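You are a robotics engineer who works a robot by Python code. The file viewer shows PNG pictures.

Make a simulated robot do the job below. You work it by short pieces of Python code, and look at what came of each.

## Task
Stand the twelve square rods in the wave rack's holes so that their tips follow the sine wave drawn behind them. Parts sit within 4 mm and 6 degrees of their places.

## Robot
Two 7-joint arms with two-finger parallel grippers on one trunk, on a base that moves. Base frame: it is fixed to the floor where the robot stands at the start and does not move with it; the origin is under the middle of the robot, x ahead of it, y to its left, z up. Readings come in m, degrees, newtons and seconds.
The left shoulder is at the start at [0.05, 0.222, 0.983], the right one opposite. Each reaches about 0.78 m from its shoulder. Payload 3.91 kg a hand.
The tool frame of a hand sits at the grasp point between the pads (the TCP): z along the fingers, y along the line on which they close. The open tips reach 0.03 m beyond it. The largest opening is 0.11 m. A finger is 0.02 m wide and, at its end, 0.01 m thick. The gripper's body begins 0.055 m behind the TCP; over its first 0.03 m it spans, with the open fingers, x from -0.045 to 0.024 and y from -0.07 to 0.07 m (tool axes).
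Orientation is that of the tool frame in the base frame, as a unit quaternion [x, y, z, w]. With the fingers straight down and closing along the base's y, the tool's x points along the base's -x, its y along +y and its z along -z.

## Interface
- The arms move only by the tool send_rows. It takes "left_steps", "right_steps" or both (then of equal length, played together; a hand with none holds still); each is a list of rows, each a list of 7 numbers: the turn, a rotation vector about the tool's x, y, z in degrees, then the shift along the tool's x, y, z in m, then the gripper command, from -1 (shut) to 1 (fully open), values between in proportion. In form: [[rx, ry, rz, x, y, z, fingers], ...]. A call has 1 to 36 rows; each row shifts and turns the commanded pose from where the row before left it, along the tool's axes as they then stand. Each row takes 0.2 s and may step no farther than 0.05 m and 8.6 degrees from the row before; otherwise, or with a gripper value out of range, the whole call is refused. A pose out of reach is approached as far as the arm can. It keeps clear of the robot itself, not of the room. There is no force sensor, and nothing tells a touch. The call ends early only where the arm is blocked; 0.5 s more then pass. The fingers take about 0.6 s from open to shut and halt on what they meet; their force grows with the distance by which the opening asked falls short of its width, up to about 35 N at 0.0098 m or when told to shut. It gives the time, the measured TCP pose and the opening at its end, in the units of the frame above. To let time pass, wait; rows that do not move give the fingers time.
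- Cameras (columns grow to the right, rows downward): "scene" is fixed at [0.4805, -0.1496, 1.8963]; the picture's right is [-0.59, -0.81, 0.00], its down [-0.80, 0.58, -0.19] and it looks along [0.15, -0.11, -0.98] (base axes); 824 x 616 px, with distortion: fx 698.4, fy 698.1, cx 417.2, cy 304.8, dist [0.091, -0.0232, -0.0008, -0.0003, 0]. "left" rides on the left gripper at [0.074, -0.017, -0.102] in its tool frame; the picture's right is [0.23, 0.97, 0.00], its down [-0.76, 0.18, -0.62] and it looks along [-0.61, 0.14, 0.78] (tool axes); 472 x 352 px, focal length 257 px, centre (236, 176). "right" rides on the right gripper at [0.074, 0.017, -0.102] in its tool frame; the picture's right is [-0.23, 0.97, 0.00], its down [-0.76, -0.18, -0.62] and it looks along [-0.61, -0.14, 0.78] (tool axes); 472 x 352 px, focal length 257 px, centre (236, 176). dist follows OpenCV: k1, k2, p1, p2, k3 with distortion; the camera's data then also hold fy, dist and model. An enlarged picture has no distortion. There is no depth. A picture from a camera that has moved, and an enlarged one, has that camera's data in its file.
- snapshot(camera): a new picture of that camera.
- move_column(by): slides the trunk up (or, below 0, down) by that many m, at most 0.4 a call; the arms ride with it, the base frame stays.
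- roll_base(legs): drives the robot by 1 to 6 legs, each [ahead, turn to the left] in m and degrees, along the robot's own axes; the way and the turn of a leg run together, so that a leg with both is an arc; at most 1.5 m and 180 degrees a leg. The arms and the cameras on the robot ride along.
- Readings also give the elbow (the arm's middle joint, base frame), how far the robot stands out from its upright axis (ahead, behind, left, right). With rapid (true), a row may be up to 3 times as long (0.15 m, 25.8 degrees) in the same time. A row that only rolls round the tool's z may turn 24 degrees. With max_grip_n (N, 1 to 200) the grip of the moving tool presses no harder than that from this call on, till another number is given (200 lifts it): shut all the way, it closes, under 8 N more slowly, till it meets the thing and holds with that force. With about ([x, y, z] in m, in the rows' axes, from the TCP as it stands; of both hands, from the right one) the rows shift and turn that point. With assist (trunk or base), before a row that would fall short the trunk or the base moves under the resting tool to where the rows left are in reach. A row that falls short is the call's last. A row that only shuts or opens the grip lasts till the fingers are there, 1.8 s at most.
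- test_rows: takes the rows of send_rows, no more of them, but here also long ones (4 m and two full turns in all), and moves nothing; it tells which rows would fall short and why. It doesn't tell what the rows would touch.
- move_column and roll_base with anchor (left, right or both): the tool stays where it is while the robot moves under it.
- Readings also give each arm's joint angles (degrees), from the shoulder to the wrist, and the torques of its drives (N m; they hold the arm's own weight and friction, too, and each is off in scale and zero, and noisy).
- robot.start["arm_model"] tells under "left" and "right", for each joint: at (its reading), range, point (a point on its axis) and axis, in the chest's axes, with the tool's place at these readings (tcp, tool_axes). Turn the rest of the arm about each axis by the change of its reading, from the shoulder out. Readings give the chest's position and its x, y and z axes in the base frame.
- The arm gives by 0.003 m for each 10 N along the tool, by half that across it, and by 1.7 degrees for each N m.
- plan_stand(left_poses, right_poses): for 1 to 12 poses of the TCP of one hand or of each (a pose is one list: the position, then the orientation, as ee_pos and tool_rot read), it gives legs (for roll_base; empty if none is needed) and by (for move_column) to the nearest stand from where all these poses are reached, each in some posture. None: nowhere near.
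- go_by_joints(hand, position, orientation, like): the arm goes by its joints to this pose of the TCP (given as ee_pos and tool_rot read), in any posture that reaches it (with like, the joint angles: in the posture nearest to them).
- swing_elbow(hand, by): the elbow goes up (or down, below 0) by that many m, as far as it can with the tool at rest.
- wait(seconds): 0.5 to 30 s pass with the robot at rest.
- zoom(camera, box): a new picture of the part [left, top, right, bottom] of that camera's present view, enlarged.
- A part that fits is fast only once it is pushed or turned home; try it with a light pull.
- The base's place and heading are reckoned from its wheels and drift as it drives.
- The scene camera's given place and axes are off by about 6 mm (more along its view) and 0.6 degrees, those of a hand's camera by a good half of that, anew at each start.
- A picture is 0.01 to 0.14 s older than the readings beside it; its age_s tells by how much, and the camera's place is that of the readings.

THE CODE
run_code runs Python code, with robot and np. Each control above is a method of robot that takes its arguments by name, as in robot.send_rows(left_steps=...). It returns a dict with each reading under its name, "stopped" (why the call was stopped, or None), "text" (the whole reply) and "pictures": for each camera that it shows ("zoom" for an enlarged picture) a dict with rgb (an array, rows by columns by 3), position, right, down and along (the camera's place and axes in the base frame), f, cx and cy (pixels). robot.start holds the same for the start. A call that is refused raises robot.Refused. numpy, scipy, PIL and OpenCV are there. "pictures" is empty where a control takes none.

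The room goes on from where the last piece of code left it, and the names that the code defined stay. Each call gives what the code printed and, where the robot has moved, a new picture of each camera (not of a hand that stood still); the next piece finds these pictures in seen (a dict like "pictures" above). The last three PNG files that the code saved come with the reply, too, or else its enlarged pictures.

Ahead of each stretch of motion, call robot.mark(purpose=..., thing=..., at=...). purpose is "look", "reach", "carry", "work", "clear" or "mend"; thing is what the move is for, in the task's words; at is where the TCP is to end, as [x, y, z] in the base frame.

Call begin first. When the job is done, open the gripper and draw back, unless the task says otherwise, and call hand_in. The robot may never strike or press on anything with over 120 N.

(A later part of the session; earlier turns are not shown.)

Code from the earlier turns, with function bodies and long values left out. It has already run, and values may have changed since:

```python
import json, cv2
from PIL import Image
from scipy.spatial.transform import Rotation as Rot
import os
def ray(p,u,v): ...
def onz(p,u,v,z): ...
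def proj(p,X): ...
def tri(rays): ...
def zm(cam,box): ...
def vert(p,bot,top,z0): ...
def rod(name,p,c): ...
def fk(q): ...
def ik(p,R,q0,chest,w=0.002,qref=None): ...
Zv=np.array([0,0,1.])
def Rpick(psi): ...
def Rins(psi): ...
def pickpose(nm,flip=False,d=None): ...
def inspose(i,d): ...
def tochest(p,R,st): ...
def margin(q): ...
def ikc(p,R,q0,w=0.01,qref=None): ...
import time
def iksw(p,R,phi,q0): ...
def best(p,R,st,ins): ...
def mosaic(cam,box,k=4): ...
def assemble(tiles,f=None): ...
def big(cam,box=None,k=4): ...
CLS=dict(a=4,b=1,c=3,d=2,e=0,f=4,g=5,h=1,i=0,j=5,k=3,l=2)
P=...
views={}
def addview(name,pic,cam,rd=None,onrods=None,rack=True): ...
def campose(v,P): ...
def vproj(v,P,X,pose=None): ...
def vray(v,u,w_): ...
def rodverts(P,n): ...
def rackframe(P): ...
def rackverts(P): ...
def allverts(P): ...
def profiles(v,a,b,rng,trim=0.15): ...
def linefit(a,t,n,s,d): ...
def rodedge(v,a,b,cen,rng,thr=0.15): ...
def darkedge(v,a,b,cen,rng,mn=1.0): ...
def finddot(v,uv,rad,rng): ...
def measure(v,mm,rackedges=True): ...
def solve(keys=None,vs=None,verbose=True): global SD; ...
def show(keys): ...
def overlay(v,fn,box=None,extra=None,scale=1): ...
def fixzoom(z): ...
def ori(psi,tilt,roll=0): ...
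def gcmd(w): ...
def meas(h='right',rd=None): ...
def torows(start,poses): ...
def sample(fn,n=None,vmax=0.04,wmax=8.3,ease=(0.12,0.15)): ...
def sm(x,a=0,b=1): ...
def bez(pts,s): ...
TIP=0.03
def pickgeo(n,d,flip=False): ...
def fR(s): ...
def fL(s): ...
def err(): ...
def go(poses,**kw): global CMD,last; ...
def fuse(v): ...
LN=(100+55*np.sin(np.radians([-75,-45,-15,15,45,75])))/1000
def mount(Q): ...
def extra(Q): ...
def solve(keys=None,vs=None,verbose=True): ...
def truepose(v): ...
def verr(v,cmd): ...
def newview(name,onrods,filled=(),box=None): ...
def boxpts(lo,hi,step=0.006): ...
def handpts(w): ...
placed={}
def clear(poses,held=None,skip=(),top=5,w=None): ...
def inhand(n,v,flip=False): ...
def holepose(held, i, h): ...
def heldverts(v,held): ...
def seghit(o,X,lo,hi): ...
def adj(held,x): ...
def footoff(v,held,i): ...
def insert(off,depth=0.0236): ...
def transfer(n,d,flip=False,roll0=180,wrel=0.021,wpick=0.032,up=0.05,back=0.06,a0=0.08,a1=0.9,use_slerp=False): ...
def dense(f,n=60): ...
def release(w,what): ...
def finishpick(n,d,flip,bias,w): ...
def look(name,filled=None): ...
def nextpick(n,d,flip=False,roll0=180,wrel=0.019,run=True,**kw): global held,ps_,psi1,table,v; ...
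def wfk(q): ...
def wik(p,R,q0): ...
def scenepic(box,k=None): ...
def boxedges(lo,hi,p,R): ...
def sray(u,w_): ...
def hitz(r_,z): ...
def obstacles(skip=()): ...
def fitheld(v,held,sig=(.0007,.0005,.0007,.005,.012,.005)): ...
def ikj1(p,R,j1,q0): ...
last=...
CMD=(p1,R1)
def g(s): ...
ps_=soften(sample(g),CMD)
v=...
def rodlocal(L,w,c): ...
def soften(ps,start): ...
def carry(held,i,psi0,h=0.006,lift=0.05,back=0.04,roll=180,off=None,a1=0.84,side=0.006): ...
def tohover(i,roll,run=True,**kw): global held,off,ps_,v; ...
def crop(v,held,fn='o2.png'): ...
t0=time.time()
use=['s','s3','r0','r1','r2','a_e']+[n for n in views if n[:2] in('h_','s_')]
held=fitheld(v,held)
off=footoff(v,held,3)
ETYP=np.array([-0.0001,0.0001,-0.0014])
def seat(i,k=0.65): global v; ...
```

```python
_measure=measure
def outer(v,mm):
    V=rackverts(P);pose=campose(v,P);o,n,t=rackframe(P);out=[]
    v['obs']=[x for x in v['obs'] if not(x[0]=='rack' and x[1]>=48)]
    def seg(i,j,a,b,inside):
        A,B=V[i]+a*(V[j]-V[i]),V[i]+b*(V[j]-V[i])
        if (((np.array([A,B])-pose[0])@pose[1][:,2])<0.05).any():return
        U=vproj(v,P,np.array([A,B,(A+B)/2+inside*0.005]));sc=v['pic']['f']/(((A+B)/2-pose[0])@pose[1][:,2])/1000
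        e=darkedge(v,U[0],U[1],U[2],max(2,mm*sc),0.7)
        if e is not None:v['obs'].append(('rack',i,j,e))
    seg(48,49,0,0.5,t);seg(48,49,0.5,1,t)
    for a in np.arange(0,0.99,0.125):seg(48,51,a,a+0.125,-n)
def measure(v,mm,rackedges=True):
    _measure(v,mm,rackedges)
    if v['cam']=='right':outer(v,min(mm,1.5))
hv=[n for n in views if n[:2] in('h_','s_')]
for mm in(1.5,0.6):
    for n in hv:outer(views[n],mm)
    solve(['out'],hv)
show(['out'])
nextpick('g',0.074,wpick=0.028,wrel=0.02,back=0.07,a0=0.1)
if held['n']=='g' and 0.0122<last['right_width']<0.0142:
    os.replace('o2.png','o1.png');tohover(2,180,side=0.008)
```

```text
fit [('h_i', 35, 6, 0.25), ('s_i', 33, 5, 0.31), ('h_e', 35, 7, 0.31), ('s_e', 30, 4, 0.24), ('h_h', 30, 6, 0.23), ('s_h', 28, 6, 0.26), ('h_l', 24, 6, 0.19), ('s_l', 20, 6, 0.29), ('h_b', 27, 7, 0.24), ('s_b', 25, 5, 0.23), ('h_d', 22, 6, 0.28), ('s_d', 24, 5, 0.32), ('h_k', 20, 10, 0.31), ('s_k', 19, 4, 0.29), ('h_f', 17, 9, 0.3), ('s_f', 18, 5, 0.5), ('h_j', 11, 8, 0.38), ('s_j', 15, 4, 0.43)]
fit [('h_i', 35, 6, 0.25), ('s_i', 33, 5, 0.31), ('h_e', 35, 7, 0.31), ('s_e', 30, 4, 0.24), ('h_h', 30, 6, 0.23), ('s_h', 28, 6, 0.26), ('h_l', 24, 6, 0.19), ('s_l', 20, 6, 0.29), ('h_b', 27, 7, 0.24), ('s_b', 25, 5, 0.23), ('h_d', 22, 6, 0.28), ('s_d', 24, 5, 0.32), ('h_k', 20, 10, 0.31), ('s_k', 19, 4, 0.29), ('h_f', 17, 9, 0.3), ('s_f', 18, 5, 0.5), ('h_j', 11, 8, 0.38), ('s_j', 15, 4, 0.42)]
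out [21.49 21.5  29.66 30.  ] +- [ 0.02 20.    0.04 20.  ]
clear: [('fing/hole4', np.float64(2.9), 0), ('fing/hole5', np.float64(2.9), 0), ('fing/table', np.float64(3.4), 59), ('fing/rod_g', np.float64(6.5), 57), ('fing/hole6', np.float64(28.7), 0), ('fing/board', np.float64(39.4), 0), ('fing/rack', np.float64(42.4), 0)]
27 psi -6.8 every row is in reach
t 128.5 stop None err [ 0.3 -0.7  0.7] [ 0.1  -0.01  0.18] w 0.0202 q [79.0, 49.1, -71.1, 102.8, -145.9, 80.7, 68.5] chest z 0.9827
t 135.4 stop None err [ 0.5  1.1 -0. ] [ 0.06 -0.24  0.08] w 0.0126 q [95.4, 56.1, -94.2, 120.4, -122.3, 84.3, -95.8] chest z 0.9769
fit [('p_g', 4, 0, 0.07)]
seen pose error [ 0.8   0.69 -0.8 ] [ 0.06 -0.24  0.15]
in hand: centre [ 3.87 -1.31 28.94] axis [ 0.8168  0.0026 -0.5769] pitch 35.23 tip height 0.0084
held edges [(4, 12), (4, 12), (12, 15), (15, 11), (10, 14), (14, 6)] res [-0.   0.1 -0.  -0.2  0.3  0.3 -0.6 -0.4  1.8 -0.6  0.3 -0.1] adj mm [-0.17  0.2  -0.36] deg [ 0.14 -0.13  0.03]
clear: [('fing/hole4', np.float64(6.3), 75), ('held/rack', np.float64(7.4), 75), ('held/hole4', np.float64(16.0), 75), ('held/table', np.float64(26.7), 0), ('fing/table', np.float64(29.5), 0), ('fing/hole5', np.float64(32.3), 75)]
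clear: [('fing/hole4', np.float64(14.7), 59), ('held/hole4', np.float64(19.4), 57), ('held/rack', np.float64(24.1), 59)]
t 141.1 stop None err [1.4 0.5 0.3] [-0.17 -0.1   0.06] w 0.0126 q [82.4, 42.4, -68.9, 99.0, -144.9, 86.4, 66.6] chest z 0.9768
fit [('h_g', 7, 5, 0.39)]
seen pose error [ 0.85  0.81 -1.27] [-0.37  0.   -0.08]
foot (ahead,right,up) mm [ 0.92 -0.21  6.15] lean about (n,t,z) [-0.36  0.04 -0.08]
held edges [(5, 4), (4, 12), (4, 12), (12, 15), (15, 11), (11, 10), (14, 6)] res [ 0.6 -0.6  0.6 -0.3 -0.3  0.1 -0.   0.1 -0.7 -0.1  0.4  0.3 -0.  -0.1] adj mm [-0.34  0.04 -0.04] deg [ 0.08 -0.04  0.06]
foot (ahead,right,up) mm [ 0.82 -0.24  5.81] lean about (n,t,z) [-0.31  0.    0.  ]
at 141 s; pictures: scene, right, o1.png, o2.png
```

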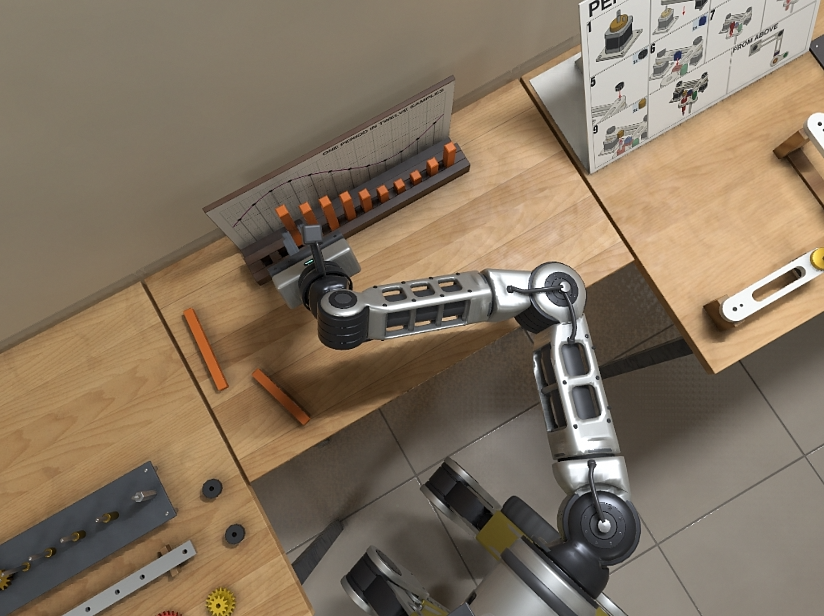

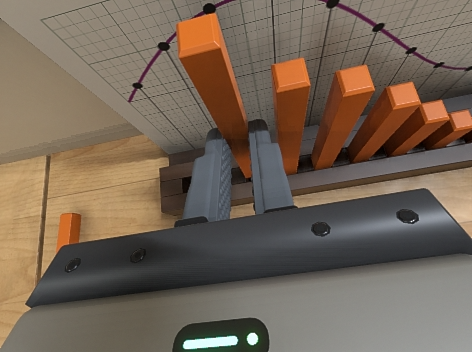

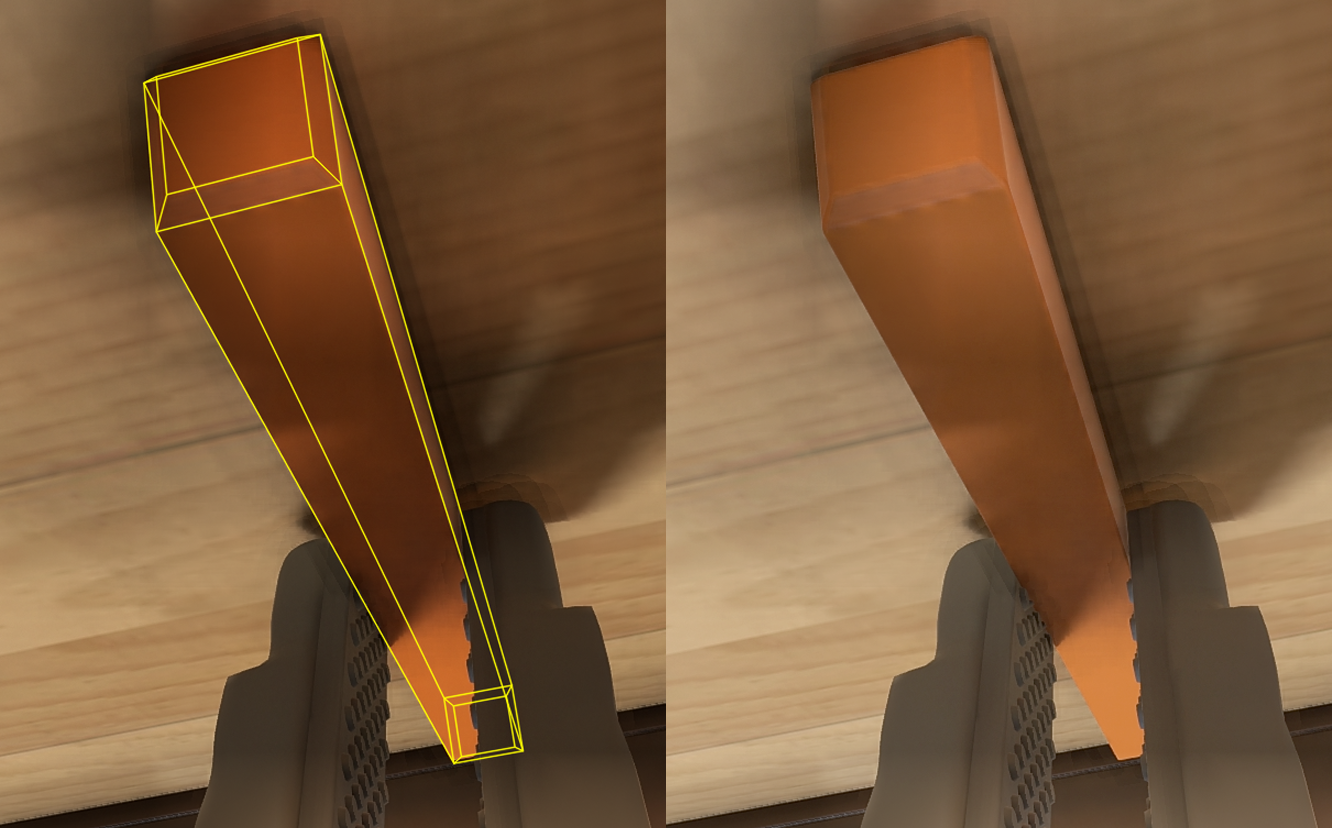

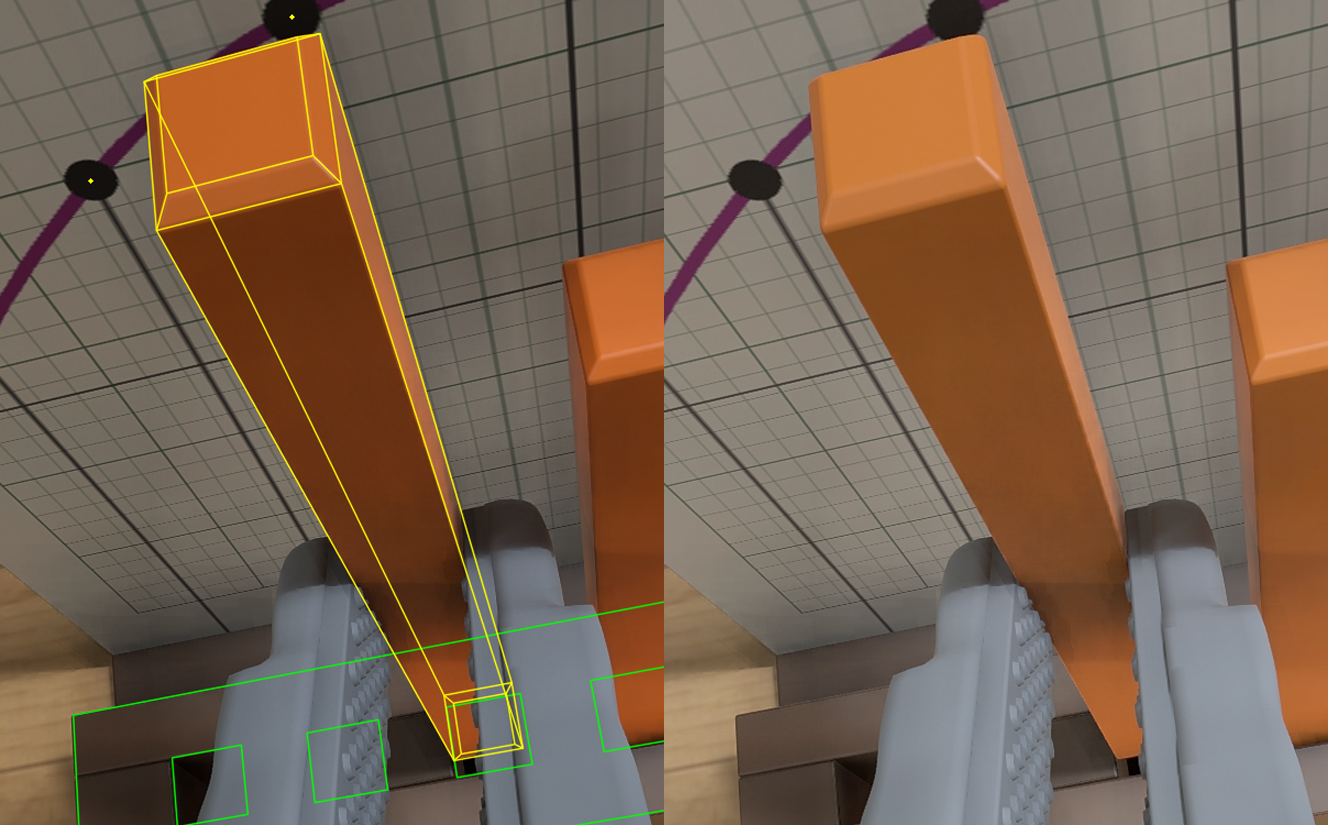

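```python
seat(2,0.5);placed[2]='g'
nextpick('a',0.072,run=False,wpick=0.028,wrel=0.02,back=0.07,a0=0.1)
print(last['left_ee_pos'],last['left_elbow'],ps_[-1][0]-0.19*ps_[-1][1][:,2])
```

```text
correct by [-0.39 -0.17]
t 142.8 stop None err [-0.1  0.3 -0.9] [-0.01 -0.    0.01] w 0.0126 q [78.9, 43.2, -70.6, 100.1, -147.7, 83.9, 69.4] chest z 0.9819
fit [('s_g', 10, 1, 0.2)]
seen pose error [-0.06  0.68 -1.53] [-0.03  0.05 -0.04]
held edges [(4, 12), (4, 12), (12, 15), (15, 11), (11, 10), (10, 14), (14, 6)] res [ 0.1  0.1 -0.4  0.2 -0.   0.1 -0.6  0.   0.4  0.4  0.4 -0.7  0.1 -0.1] adj mm [-0.1  -0.01 -0.06] deg [ 0.02 -0.14 -0.03]
foot (ahead,right,up) mm [ -0.84  -0.67 -23.96] lean about (n,t,z) [-0.01 -0.23  0.06]
[15.55, 0.95, 6.11, 0.28, -0.67, -0.43, -0.06]
clear: [('fing/hole3', np.float64(2.8), 2), ('fing/hole4', np.float64(3.1), 0), ('fing/table', np.float64(3.4), 59), ('fing/rod_a', np.float64(6.5), 59), ('fing/hole5', np.float64(29.5), 0), ('fing/board', np.float64(40.9), 0), ('fing/rod_c', np.float64(41.8), 59)]
27 psi -10.2 every row is in reach
[0.4807, 0.3195, 1.1305] [0.2304, 0.3794, 1.1885] [0.6588344  0.05465347 0.98907819]
at 143 s; pictures: scene, right, o2.png
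```

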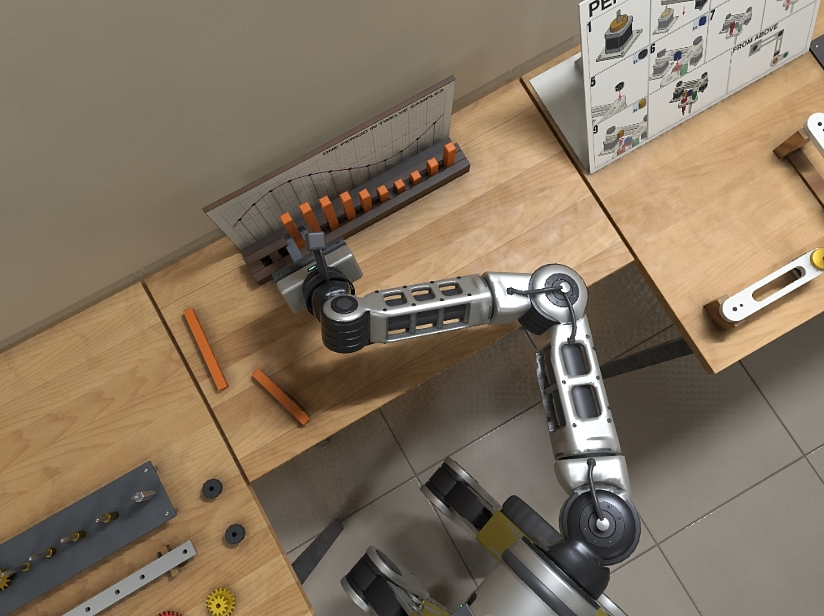

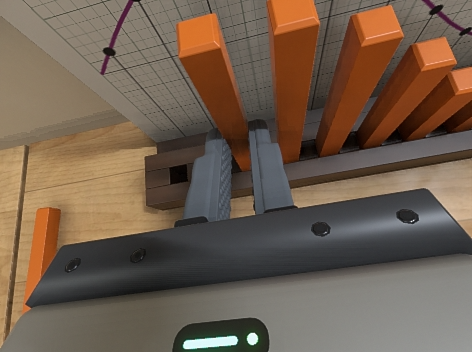

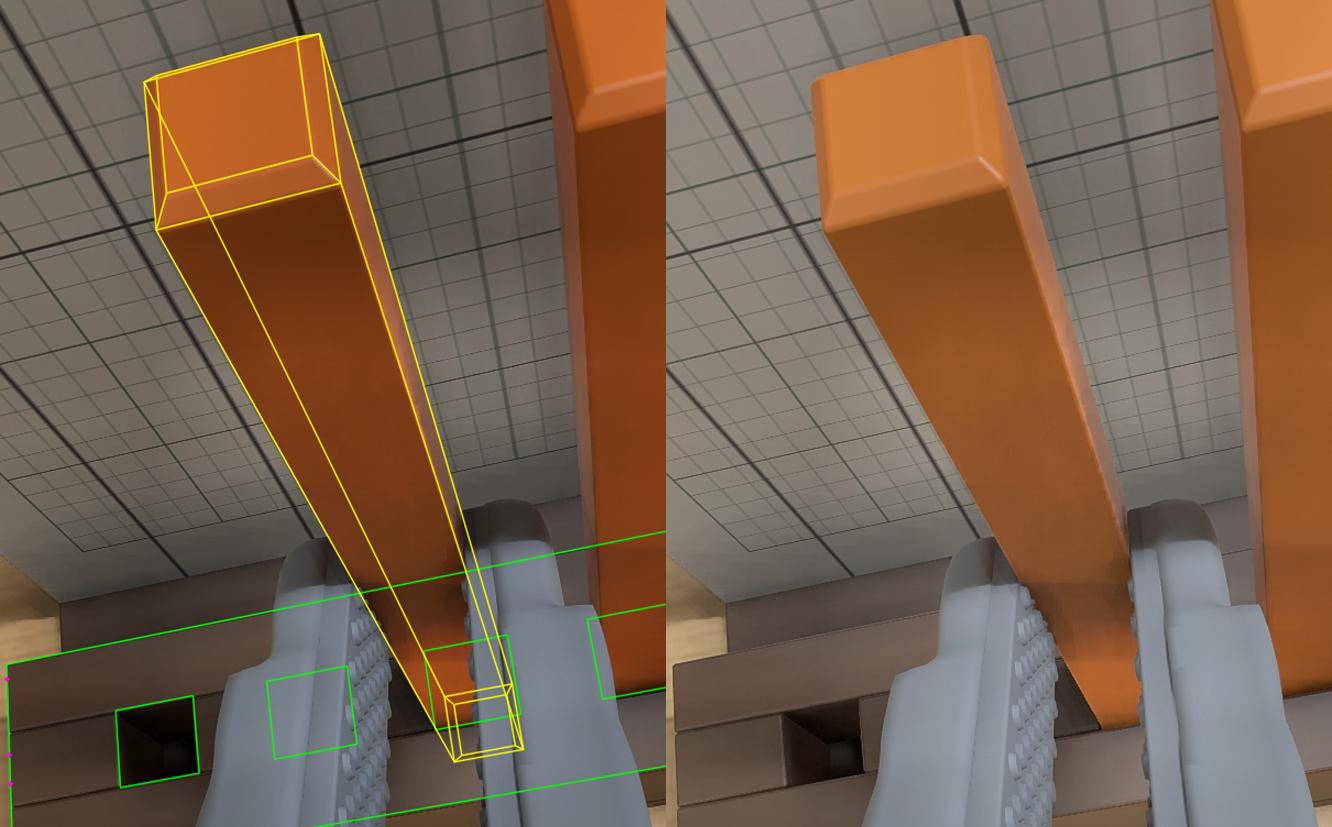

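```python
BIASH=np.array([0.0,0.0004,-0.0013]);ETYP=BIASH.copy()
nextpick('a',0.072,wpick=0.028,wrel=0.02,back=0.07,a0=0.1)
if held['n']=='a' and 0.0122<last['right_width']<0.0142:
    os.replace('o2.png','o1.png');tohover(1,180,side=0.004)
```

```text
clear: [('fing/hole3', np.float64(2.8), 2), ('fing/hole4', np.float64(3.1), 0), ('fing/table', np.float64(3.4), 59), ('fing/rod_a', np.float64(6.5), 59), ('fing/hole5', np.float64(29.5), 0), ('fing/board', np.float64(40.9), 0), ('fing/rod_c', np.float64(41.8), 59)]
27 psi -10.2 every row is in reach
t 143.5 stop None err [ 0.2  0.1 -0.9] [-0.01 -0.    0.01] w 0.02 q [78.9, 43.2, -70.6, 100.0, -147.6, 83.9, 69.4] chest z 0.9819
t 150.4 stop None err [0.4 0.6 0.5] [-0.03 -0.05  0.  ] w 0.0132 q [95.8, 4.0, -98.5, 65.6, -116.5, 81.6, -93.4] chest z 0.9819
fit [('p_a', 5, 0, 0.37)]
seen pose error [ 0.63  1.2  -1.22] [-0.05 -0.04 -0.01]
in hand: centre [-1.04 -1.75 31.82] axis [ 8.187e-01 -2.000e-04 -5.742e-01] pitch 35.05 tip height 0.0079
held edges [(15, 14), (14, 6), (5, 4), (4, 12), (4, 12), (12, 15)] res [-0.2  0.1  0.1 -0.3  0.   0.  -0.2 -0.1  0.1 -0.  -0.   0. ] adj mm [-0.13  0.03 -0.12] deg [ 0.06  0.16 -0.11]
clear: [('fing/hole3', np.float64(5.9), 75), ('held/rack', np.float64(7.3), 75), ('held/hole3', np.float64(15.6), 75), ('held/table', np.float64(27.1), 0), ('fing/table', np.float64(29.2), 0), ('fing/hole4', np.float64(31.9), 75)]
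clear: [('fing/hole3', np.float64(12.9), 59), ('held/hole3', np.float64(17.8), 58), ('held/rack', np.float64(24.0), 59)]
t 156.0 stop None err [ 0.7  0.8 -0.1] [-0.31 -0.16 -0.15] w 0.0131 q [83.8, 37.5, -71.8, 96.0, -146.2, 87.1, 69.4] chest z 0.9819
fit [('h_a', 3, 3, 0.31)]
seen pose error [-0.13  1.03 -0.18] [-0.3  -0.1  -0.17]
foot (ahead,right,up) mm [ 0.   -0.1   7.18] lean about (n,t,z) [-0.29  0.13 -0.17]
held edges [(15, 14), (14, 6), (5, 4), (4, 12), (4, 12), (12, 15)] res [ 0.   0.   0.5 -1.8  0.5 -0.3 -0.1 -0.5 -0.3  0.3 -0.1 -0.1] adj mm [-0.32 -0.04 -0.1 ] deg [ 0.07 -0.08 -0.07]
foot (ahead,right,up) mm [-0.19 -0.05  6.86] lean about (n,t,z) [-0.36  0.05 -0.1 ]
at 156 s; pictures: scene, right, o1.png, o2.png
```

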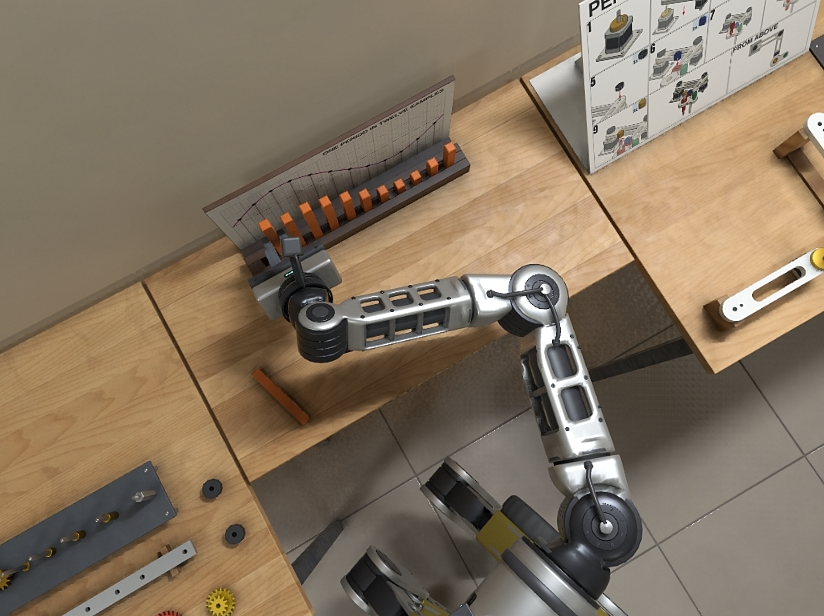

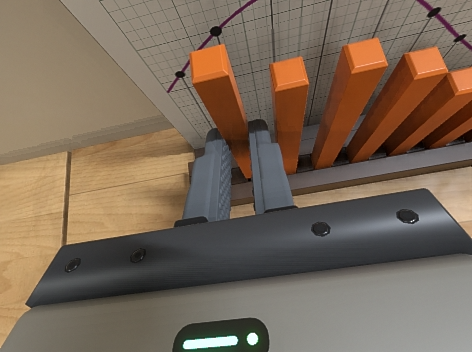

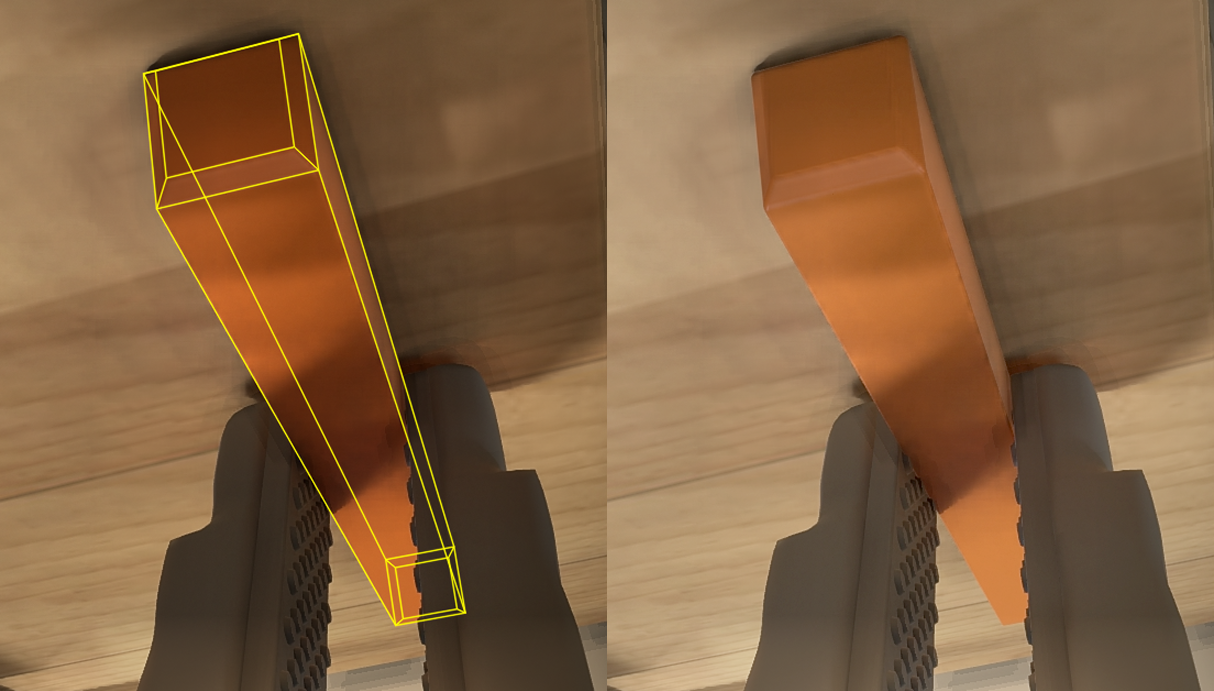

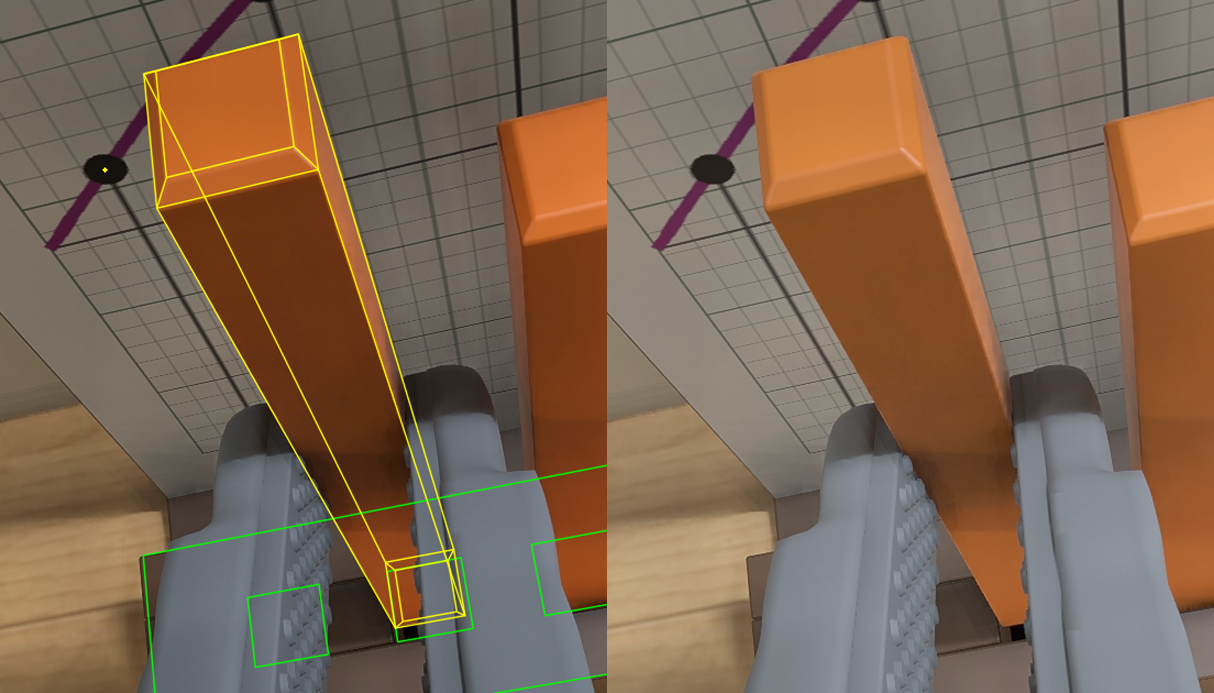

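```python
def corner(i):
    V=rackverts(P);u=vproj(v,P,V[4*i])[0];x0,y0=int(u[0])-50,int(u[1])-60
    im=v['pic']['rgb'][y0:y0+90,x0:x0+100]/255.;im=cv2.resize((255*np.clip(im*1.8,0,1)**0.7).astype(np.uint8),None,fx=7,fy=7,interpolation=cv2.INTER_CUBIC)
    im2=im.copy();U=(vproj(v,P,V[4*i:4*i+4])-[x0,y0]+0.5)*7-0.5
    cv2.polylines(im2,[U.round().astype(np.int32)],True,(0,255,0),1)
    H=(vproj(v,P,heldverts(v,held)[[5,4,12]])-[x0,y0]+0.5)*7-0.5;cv2.polylines(im2,[H.round().astype(np.int32)],False,(255,255,0),1)
    Image.fromarray(np.hstack([im2,im])).save('c.png');print('origin',x0,y0,'model corner',U[0].round(1),'mm per shown px',((V[4*i]-campose(v,P)[0])@campose(v,P)[1][:,2])/v['pic']['f']/7*1000)
    return x0,y0
x0,y0=corner(1);print([(o[0],o[1],o[2]) for o in v['obs']],[p_[1]-54 for p_ in v['pts']],SD['v_h_a'])
```

```text
origin 936 667 model corner [354.  423.7] mm per shown px 0.031894572545882786
[('rack', 48, 51), ('rack', 48, 51), ('rack', 48, 51)] [0, 5, 6] [0.21412252 0.20638903 0.15136872 0.98189865 0.98778316 0.70849576]
at 156 s; pictures: c.png
```

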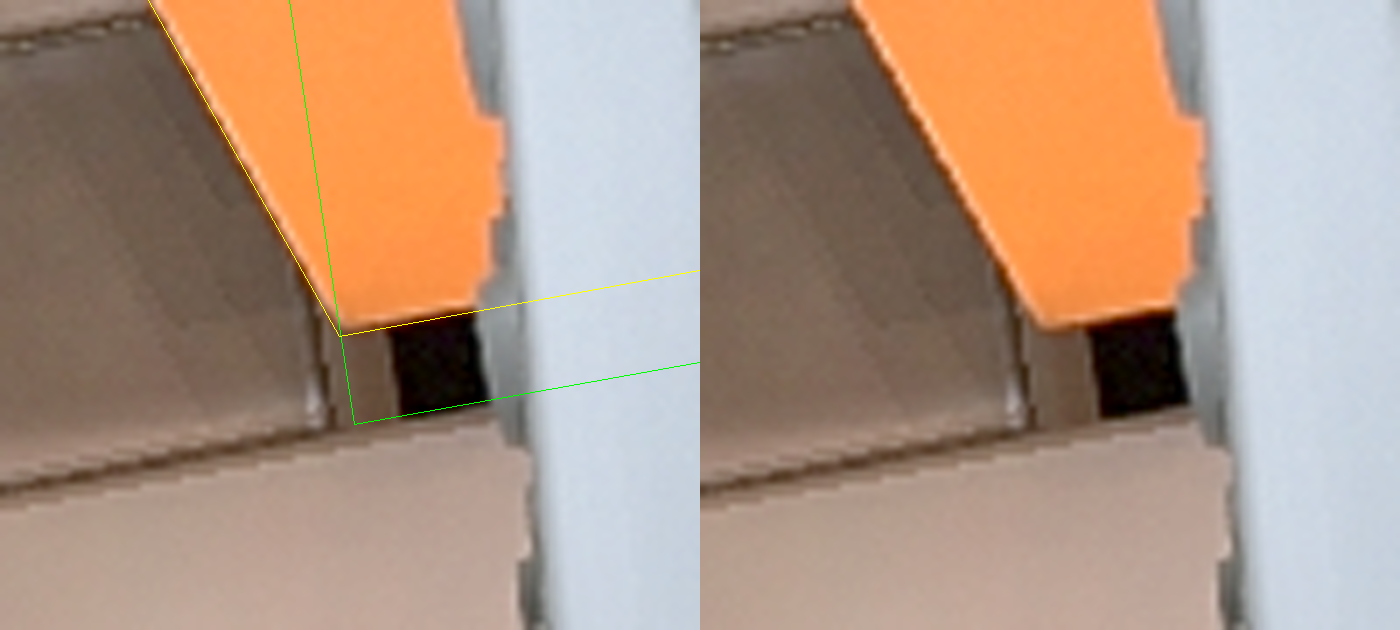

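```python
def addcorner(i,px,py):
    q=np.array([x0+(px+0.5)/7-0.5,y0+(py+0.5)/7-0.5]);v['pts']+=[('rack',4*i,q)]*4;solve(['v_'+v['name']],[v['name']]);print(vproj(v,P,rackverts(P)[4*i])-q,*verr(v,CMD))
addcorner(1,334,428);off=footoff(v,held,1)
seat(1,0.5);placed[1]='a'
nextpick('c',0.072,run=False,wpick=0.028,wrel=0.02,back=0.07,a0=0.1)
```

```text
fit [('h_a', 3, 7, 0.63)]
[[ 0.65570231 -0.18647164]] [ 0.05  0.64 -0.61] [-0.35 -0.04 -0.16]
foot (ahead,right,up) mm [-0.05  0.4   6.41] lean about (n,t,z) [-0.41  0.   -0.08]
correct by [ 0.06 -0.52]
t 157.5 stop None err [ 0.5 -0.7 -0.7] [-0.11 -0.17 -0.04] w 0.0131 q [80.4, 38.2, -73.0, 96.8, -149.0, 84.6, 71.6] chest z 0.9819
fit [('s_a', 3, 1, 0.17)]
seen pose error [ 0.31  0.5  -1.42] [-0.1  -0.14 -0.03]
held edges [(15, 14), (14, 6), (4, 12), (4, 12), (12, 15)] res [ 0.1  0.1  1.  -6.4 -0.2  0.2 -0.2  0.2 -0.3 -0.3] adj mm [-0.34 -0.14  0.32] deg [ 0.08 -0.2   0.17]
foot (ahead,right,up) mm [  0.48  -0.82 -24.48] lean about (n,t,z) [ 0.02 -0.13  0.12]
[15.49, 0.87, 5.69, 0.72, -0.72, -0.1, 0.05]
clear: [('fing/hole2', np.float64(2.8), 2), ('fing/hole3', np.float64(3.1), 0), ('fing/table', np.float64(3.4), 59), ('fing/rod_c', np.float64(6.7), 59), ('fing/hole4', np.float64(29.2), 0), ('fing/board', np.float64(40.0), 0), ('fing/rack', np.float64(40.5), 0)]
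28 psi 10.2 every row is in reach
at 157 s; pictures: scene, right, o2.png
```

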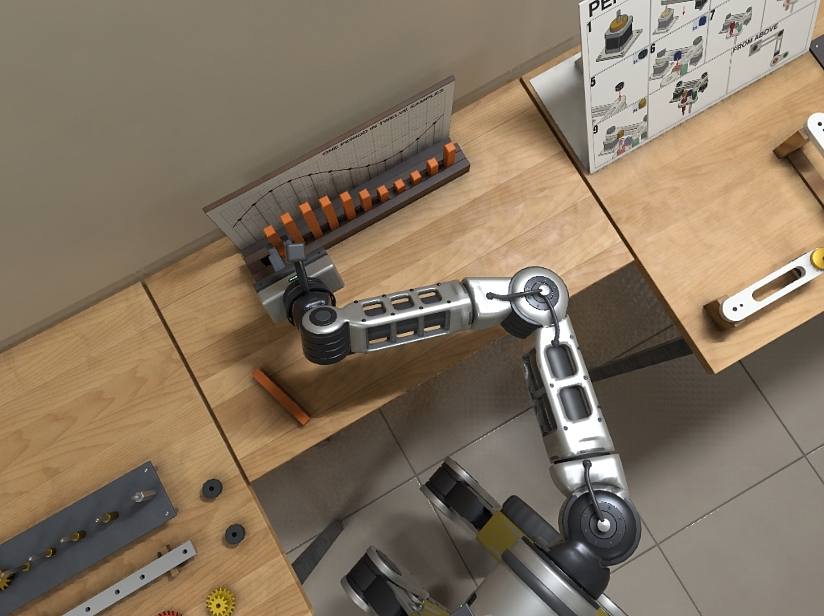

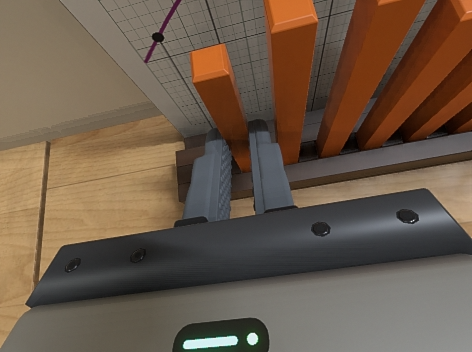

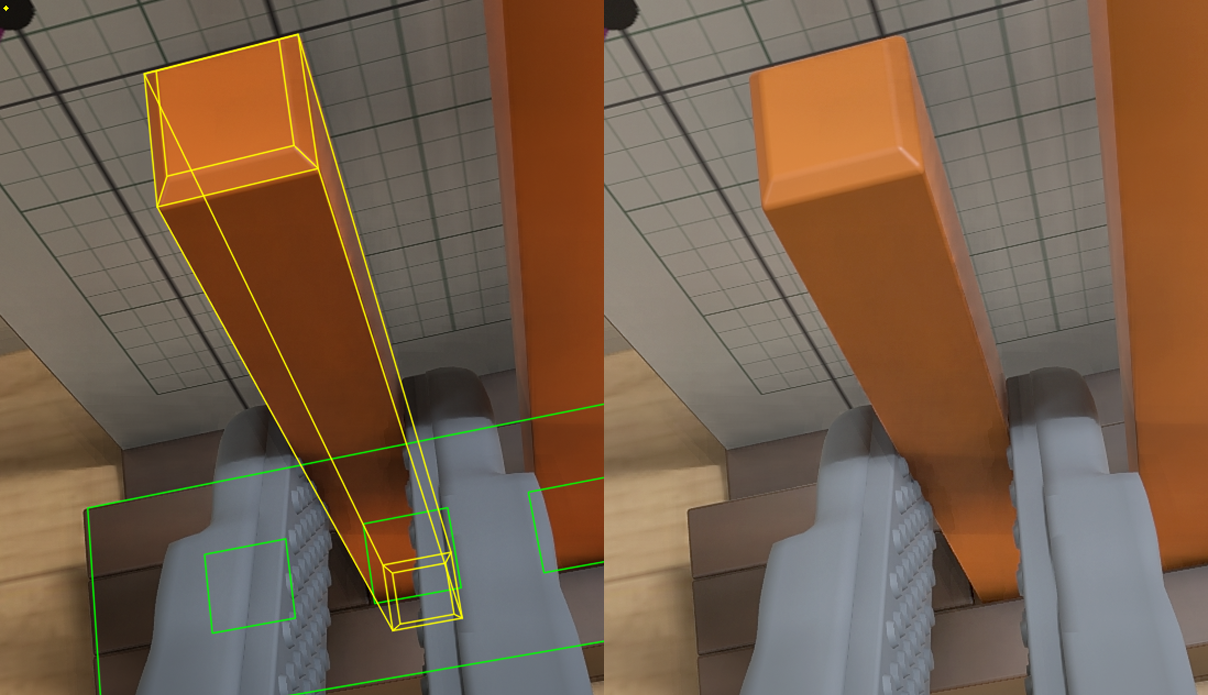

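```python
nextpick('c',0.072,wpick=0.028,wrel=0.02,back=0.07,a0=0.1)
if held['n']=='c' and 0.0122<last['right_width']<0.0142:
    os.replace('o2.png','o1.png');tohover(0,180,side=0.005)
    if v['name']=='h_c':x0,y0=corner(0)
```

```text
clear: [('fing/hole2', np.float64(2.8), 2), ('fing/hole3', np.float64(3.1), 0), ('fing/table', np.float64(3.4), 59), ('fing/rod_c', np.float64(6.7), 59), ('fing/hole4', np.float64(29.2), 0), ('fing/board', np.float64(40.0), 0), ('fing/rack', np.float64(40.5), 0)]
28 psi 10.2 every row is in reach
t 158.0 stop None err [ 0.4 -0.7 -0.9] [-0.11 -0.17 -0.04] w 0.0197 q [80.4, 38.2, -73.1, 96.8, -149.0, 84.6, 71.6] chest z 0.9819
t 164.8 stop None err [-0.7  0.4 -1.7] [ 0.14 -0.04  0.03] w 0.013 q [99.1, 26.7, -98.4, 117.0, -120.0, 83.9, -85.4] chest z 0.983
fit [('p_c', 2, 0, 0.2)]
seen pose error [-0.62 -0.17 -0.84] [ 0.18 -0.13  0.11]
in hand: centre [-11.46  -0.38  39.68] axis [ 0.8175  0.0019 -0.5759] pitch 35.16 tip height 0.0083
held edges [(15, 14), (5, 4), (4, 12), (4, 12), (12, 15)] res [ 2.2 -1.3  0.   0.1 -0.2  0.1  0.2  0.4 -0.8  0.3] adj mm [ 0.43 -0.09  0.1 ] deg [-0.12 -0.27  0.02]
clear: [('fing/hole2', np.float64(5.9), 75), ('held/rack', np.float64(7.3), 75), ('held/hole2', np.float64(15.6), 75), ('held/table', np.float64(26.7), 0), ('fing/table', np.float64(29.4), 0), ('fing/hole3', np.float64(32.0), 75)]
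clear: [('fing/hole2', np.float64(13.6), 59), ('held/hole2', np.float64(18.2), 58), ('held/rack', np.float64(24.0), 59)]
t 170.7 stop None err [ 0.8 -2.2 -0.1] [ 0.09 -0.2  -0.2 ] w 0.0129 q [86.5, 32.8, -74.5, 91.8, -145.4, 87.0, 71.1] chest z 0.9783
fit [('h_c', 3, 1, 0.08)]
seen pose error [ 1.49 -0.19 -0.89] [ 0.05 -0.21 -0.13]
foot (ahead,right,up) mm [1.87 0.36 6.5 ] lean about (n,t,z) [ 0.07  0.21 -0.13]
held edges [(15, 14), (14, 6), (5, 4), (4, 12), (4, 12), (12, 15)] res [-0.2  0.1  1.1 -6.2  0.1 -0.   0.1 -0.5 -0.3 -0.1 -0.2  0.4] adj mm [-0.26 -0.22  0.1 ] deg [ 0.21 -0.35  0.05]
foot (ahead,right,up) mm [1.62 0.09 6.24] lean about (n,t,z) [ 0.13 -0.14  0.08]
origin 935 673 model corner [355.3 424.4] mm per shown px 0.0318796199463593
at 171 s; pictures: scene, right, o1.png, o2.png, c.png
```

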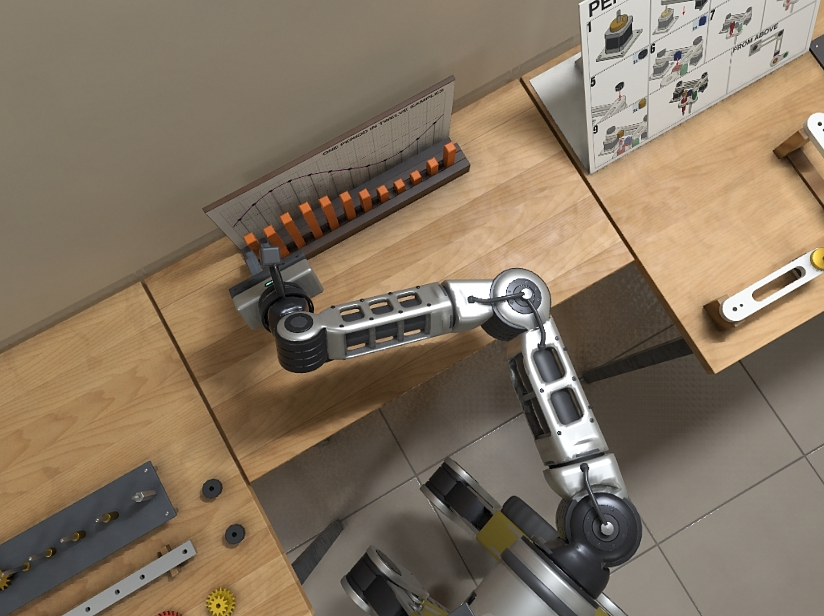

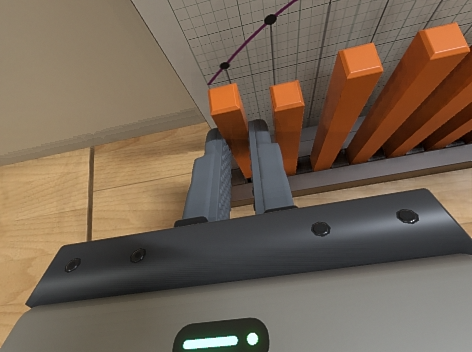

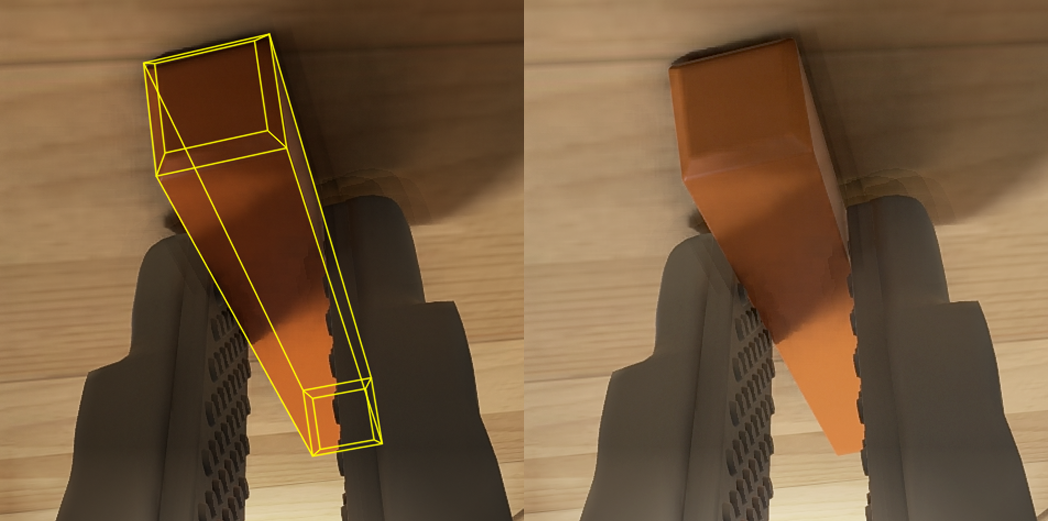

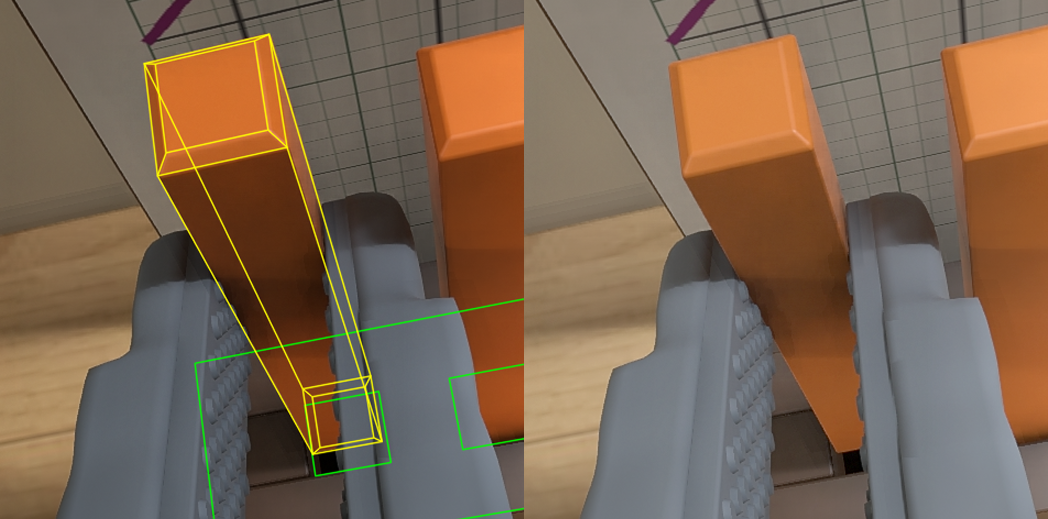

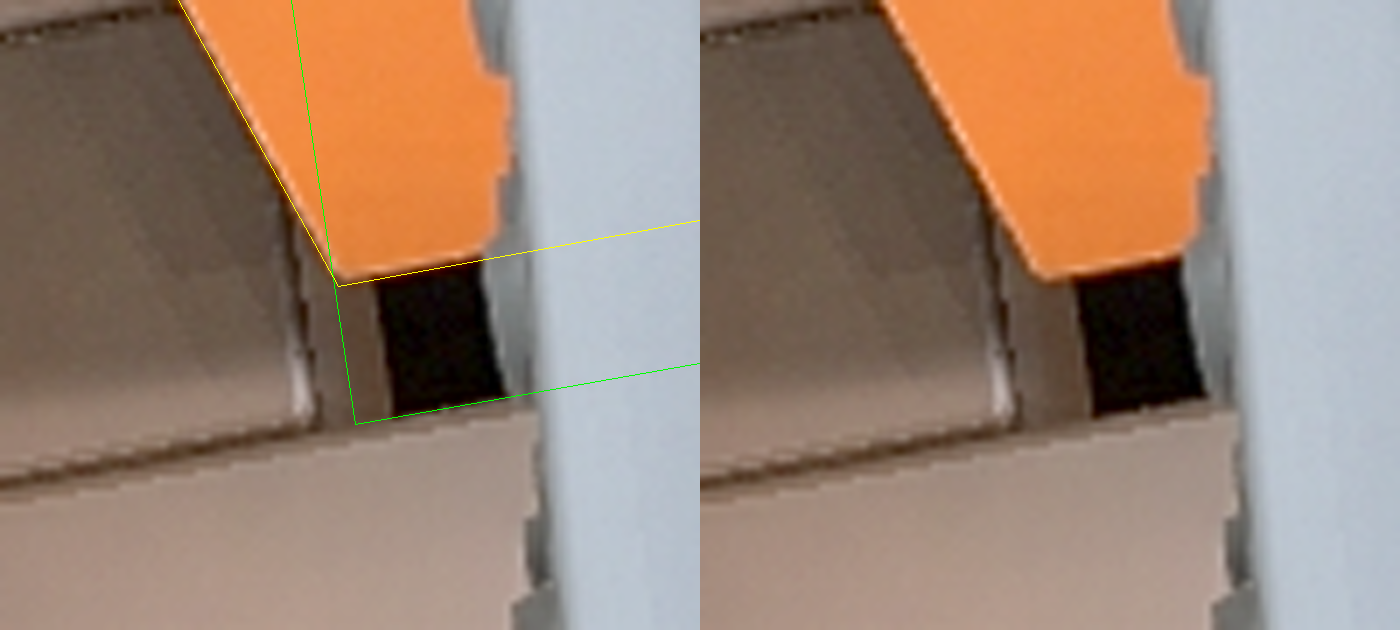

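```python
v['pts']=[];addcorner(0,321,427);off=footoff(v,held,0)
seat(0,0.4);placed[0]='c'
```

```text
fit [('h_c', 3, 4, 0.12)]
[[0.02605183 0.22584943]] [ 1.34 -1.19 -0.9 ] [-0.   -0.2  -0.13]
foot (ahead,right,up) mm [1.57 1.18 6.23] lean about (n,t,z) [ 0.07 -0.16  0.09]
correct by [-0.96 -0.61]
t 172.3 stop None err [-0.3 -0.6  0. ] [-0.01 -0.14  0.01] w 0.0129 q [83.4, 33.1, -75.9, 93.0, -148.2, 85.4, 73.5] chest z 0.9783
fit [('s_c', 3, 0, 0.05)]
seen pose error [ 0.42 -0.37 -0.16] [-0.03 -0.1  -0.03]
held edges [(15, 14), (14, 6), (4, 12), (4, 12), (12, 15)] res [-0.1  0.1  1.2 -6.5 -0.4  0.2 -0.2 -0.  -0.2  0.1] adj mm [-0.26 -0.1   0.26] deg [0.12 0.11 0.02]
foot (ahead,right,up) mm [ -0.18  -0.24 -23.04] lean about (n,t,z) [ 0.05 -0.14  0.3 ]
[16.28, 0.56, 5.81, 0.43, -0.74, -0.35, 0.05]
at 172 s; pictures: scene, right, o2.png
```

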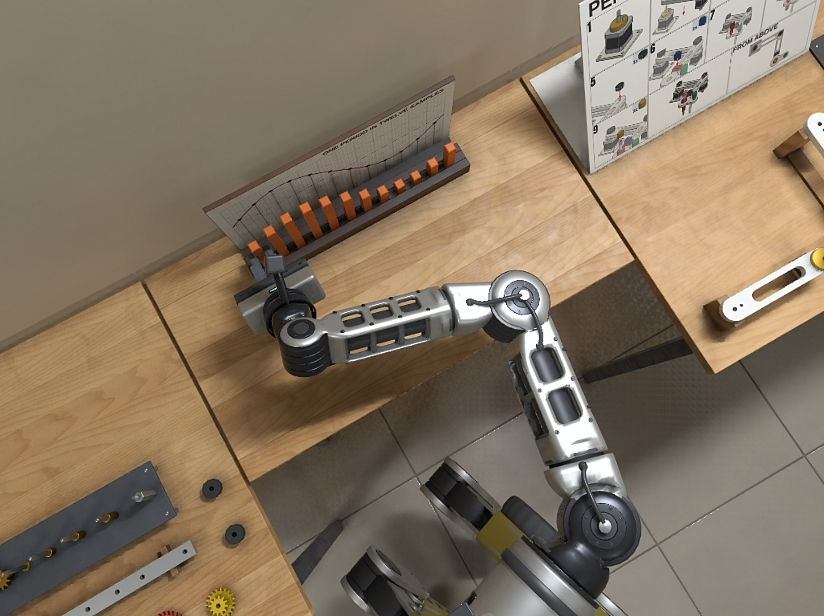

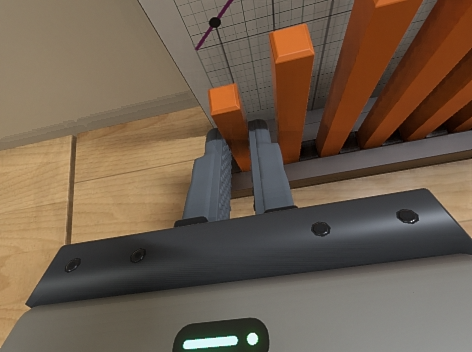

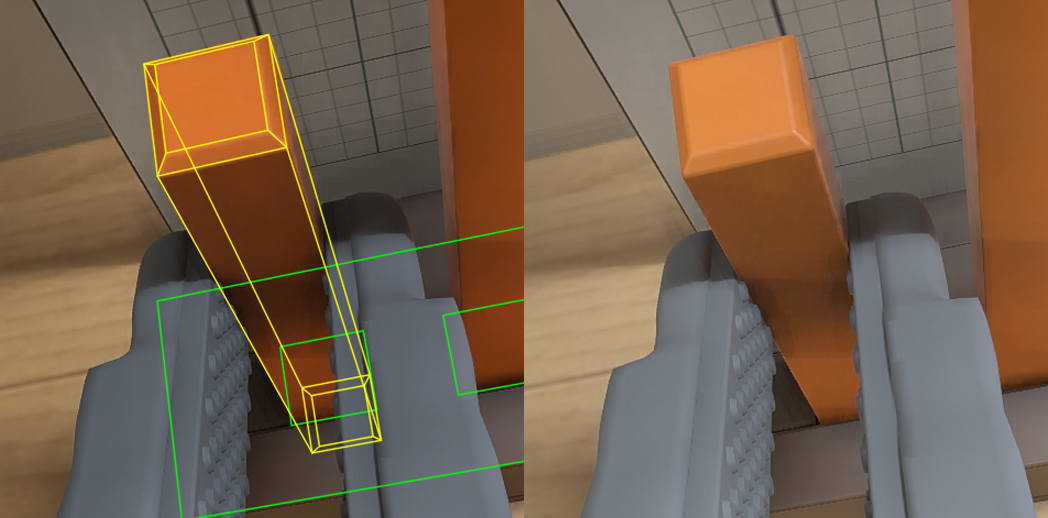

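```python
o_,n_,t_=rackframe(P);p0,R0=CMD;t0=p0+TIP*R0[:,2];t1=t0-0.16*n_+0.09*Zv+0.05*t_
def f(s):
    R=R0@Rot.from_euler('y',10*sm(s,0.3,1),degrees=True).as_matrix()
    return bez([t0,t0-0.07*n_+0.04*Zv,t0-0.13*n_+0.08*Zv,t1],s)-TIP*R[:,2],R,gcmd(0.02+0.09*sm(s,0.35,0.95))
ps_=soften(sample(f,vmax=0.03),CMD);c=clear(dense(f));print(f(1)[1][:,2])
assert c[0][1][0]>0.002
release(0.02,'114 mm square rod in hole 1')
robot.mark(purpose='clear',thing='wave rack with all twelve rods',at=ps_[-1][0].round(4).tolist())
go(ps_)
def standing(i,dx=0,dy=0,dz=0,ax=0,ay=0):
    L=LN[CLS[placed[i]]];W=Rot.from_rotvec(ax*n_+ay*t_).as_matrix()@np.stack([Zv,t_,np.cross(Zv,t_)],1)
    return (rodlocal(L,0.0138,0.0015)+[L/2,0,0])@W.T+o_+(i*.03+dy)*t_+dx*n_+(dz-0.0241)*Zv
sv=scenepic([195,70,480,295],5);v=look('end');
EX=[]
for i in range(12):
    V=standing(i);EX+=[(V[a],V[b]) for a,b in [(8,9),(9,10),(10,11),(11,8),(12,13),(13,14),(14,15),(15,12)]]
overlay(sv,'o1.png',extra=EX);overlay(v,'o2.png',extra=EX,scale=0.8)
```

```text
clear: [('fing/hole1', np.float64(2.8), 0), ('fing/hole2', np.float64(3.2), 3), ('fing/hole3', np.float64(29.8), 0), ('fing/rack', np.float64(41.4), 0), ('fing/board', np.float64(41.5), 0)]
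[ 0.89885782 -0.10603797 -0.42521825]
t 172.8 stop None err [-0.3 -0.6 -0.2] [-0.01 -0.19  0.01] w 0.0198 q [83.4, 33.1, -75.9, 93.0, -148.2, 85.4, 73.5] chest z 0.9783
t 175.3 stop None err [-1.2 -1.  -0.7] [ 0.1  -0.13  0.14] w 0.1094 q [111.9, 44.8, -93.4, 134.1, -134.1, 103.9, 99.0] chest z 0.9819
fit [('end', 10, 0, 0.1)]
seen pose error [-0.01 -1.22 -0.39] [ 0.11 -0.16  0.04]
at 175 s; pictures: scene, right, o1.png, o2.png
```

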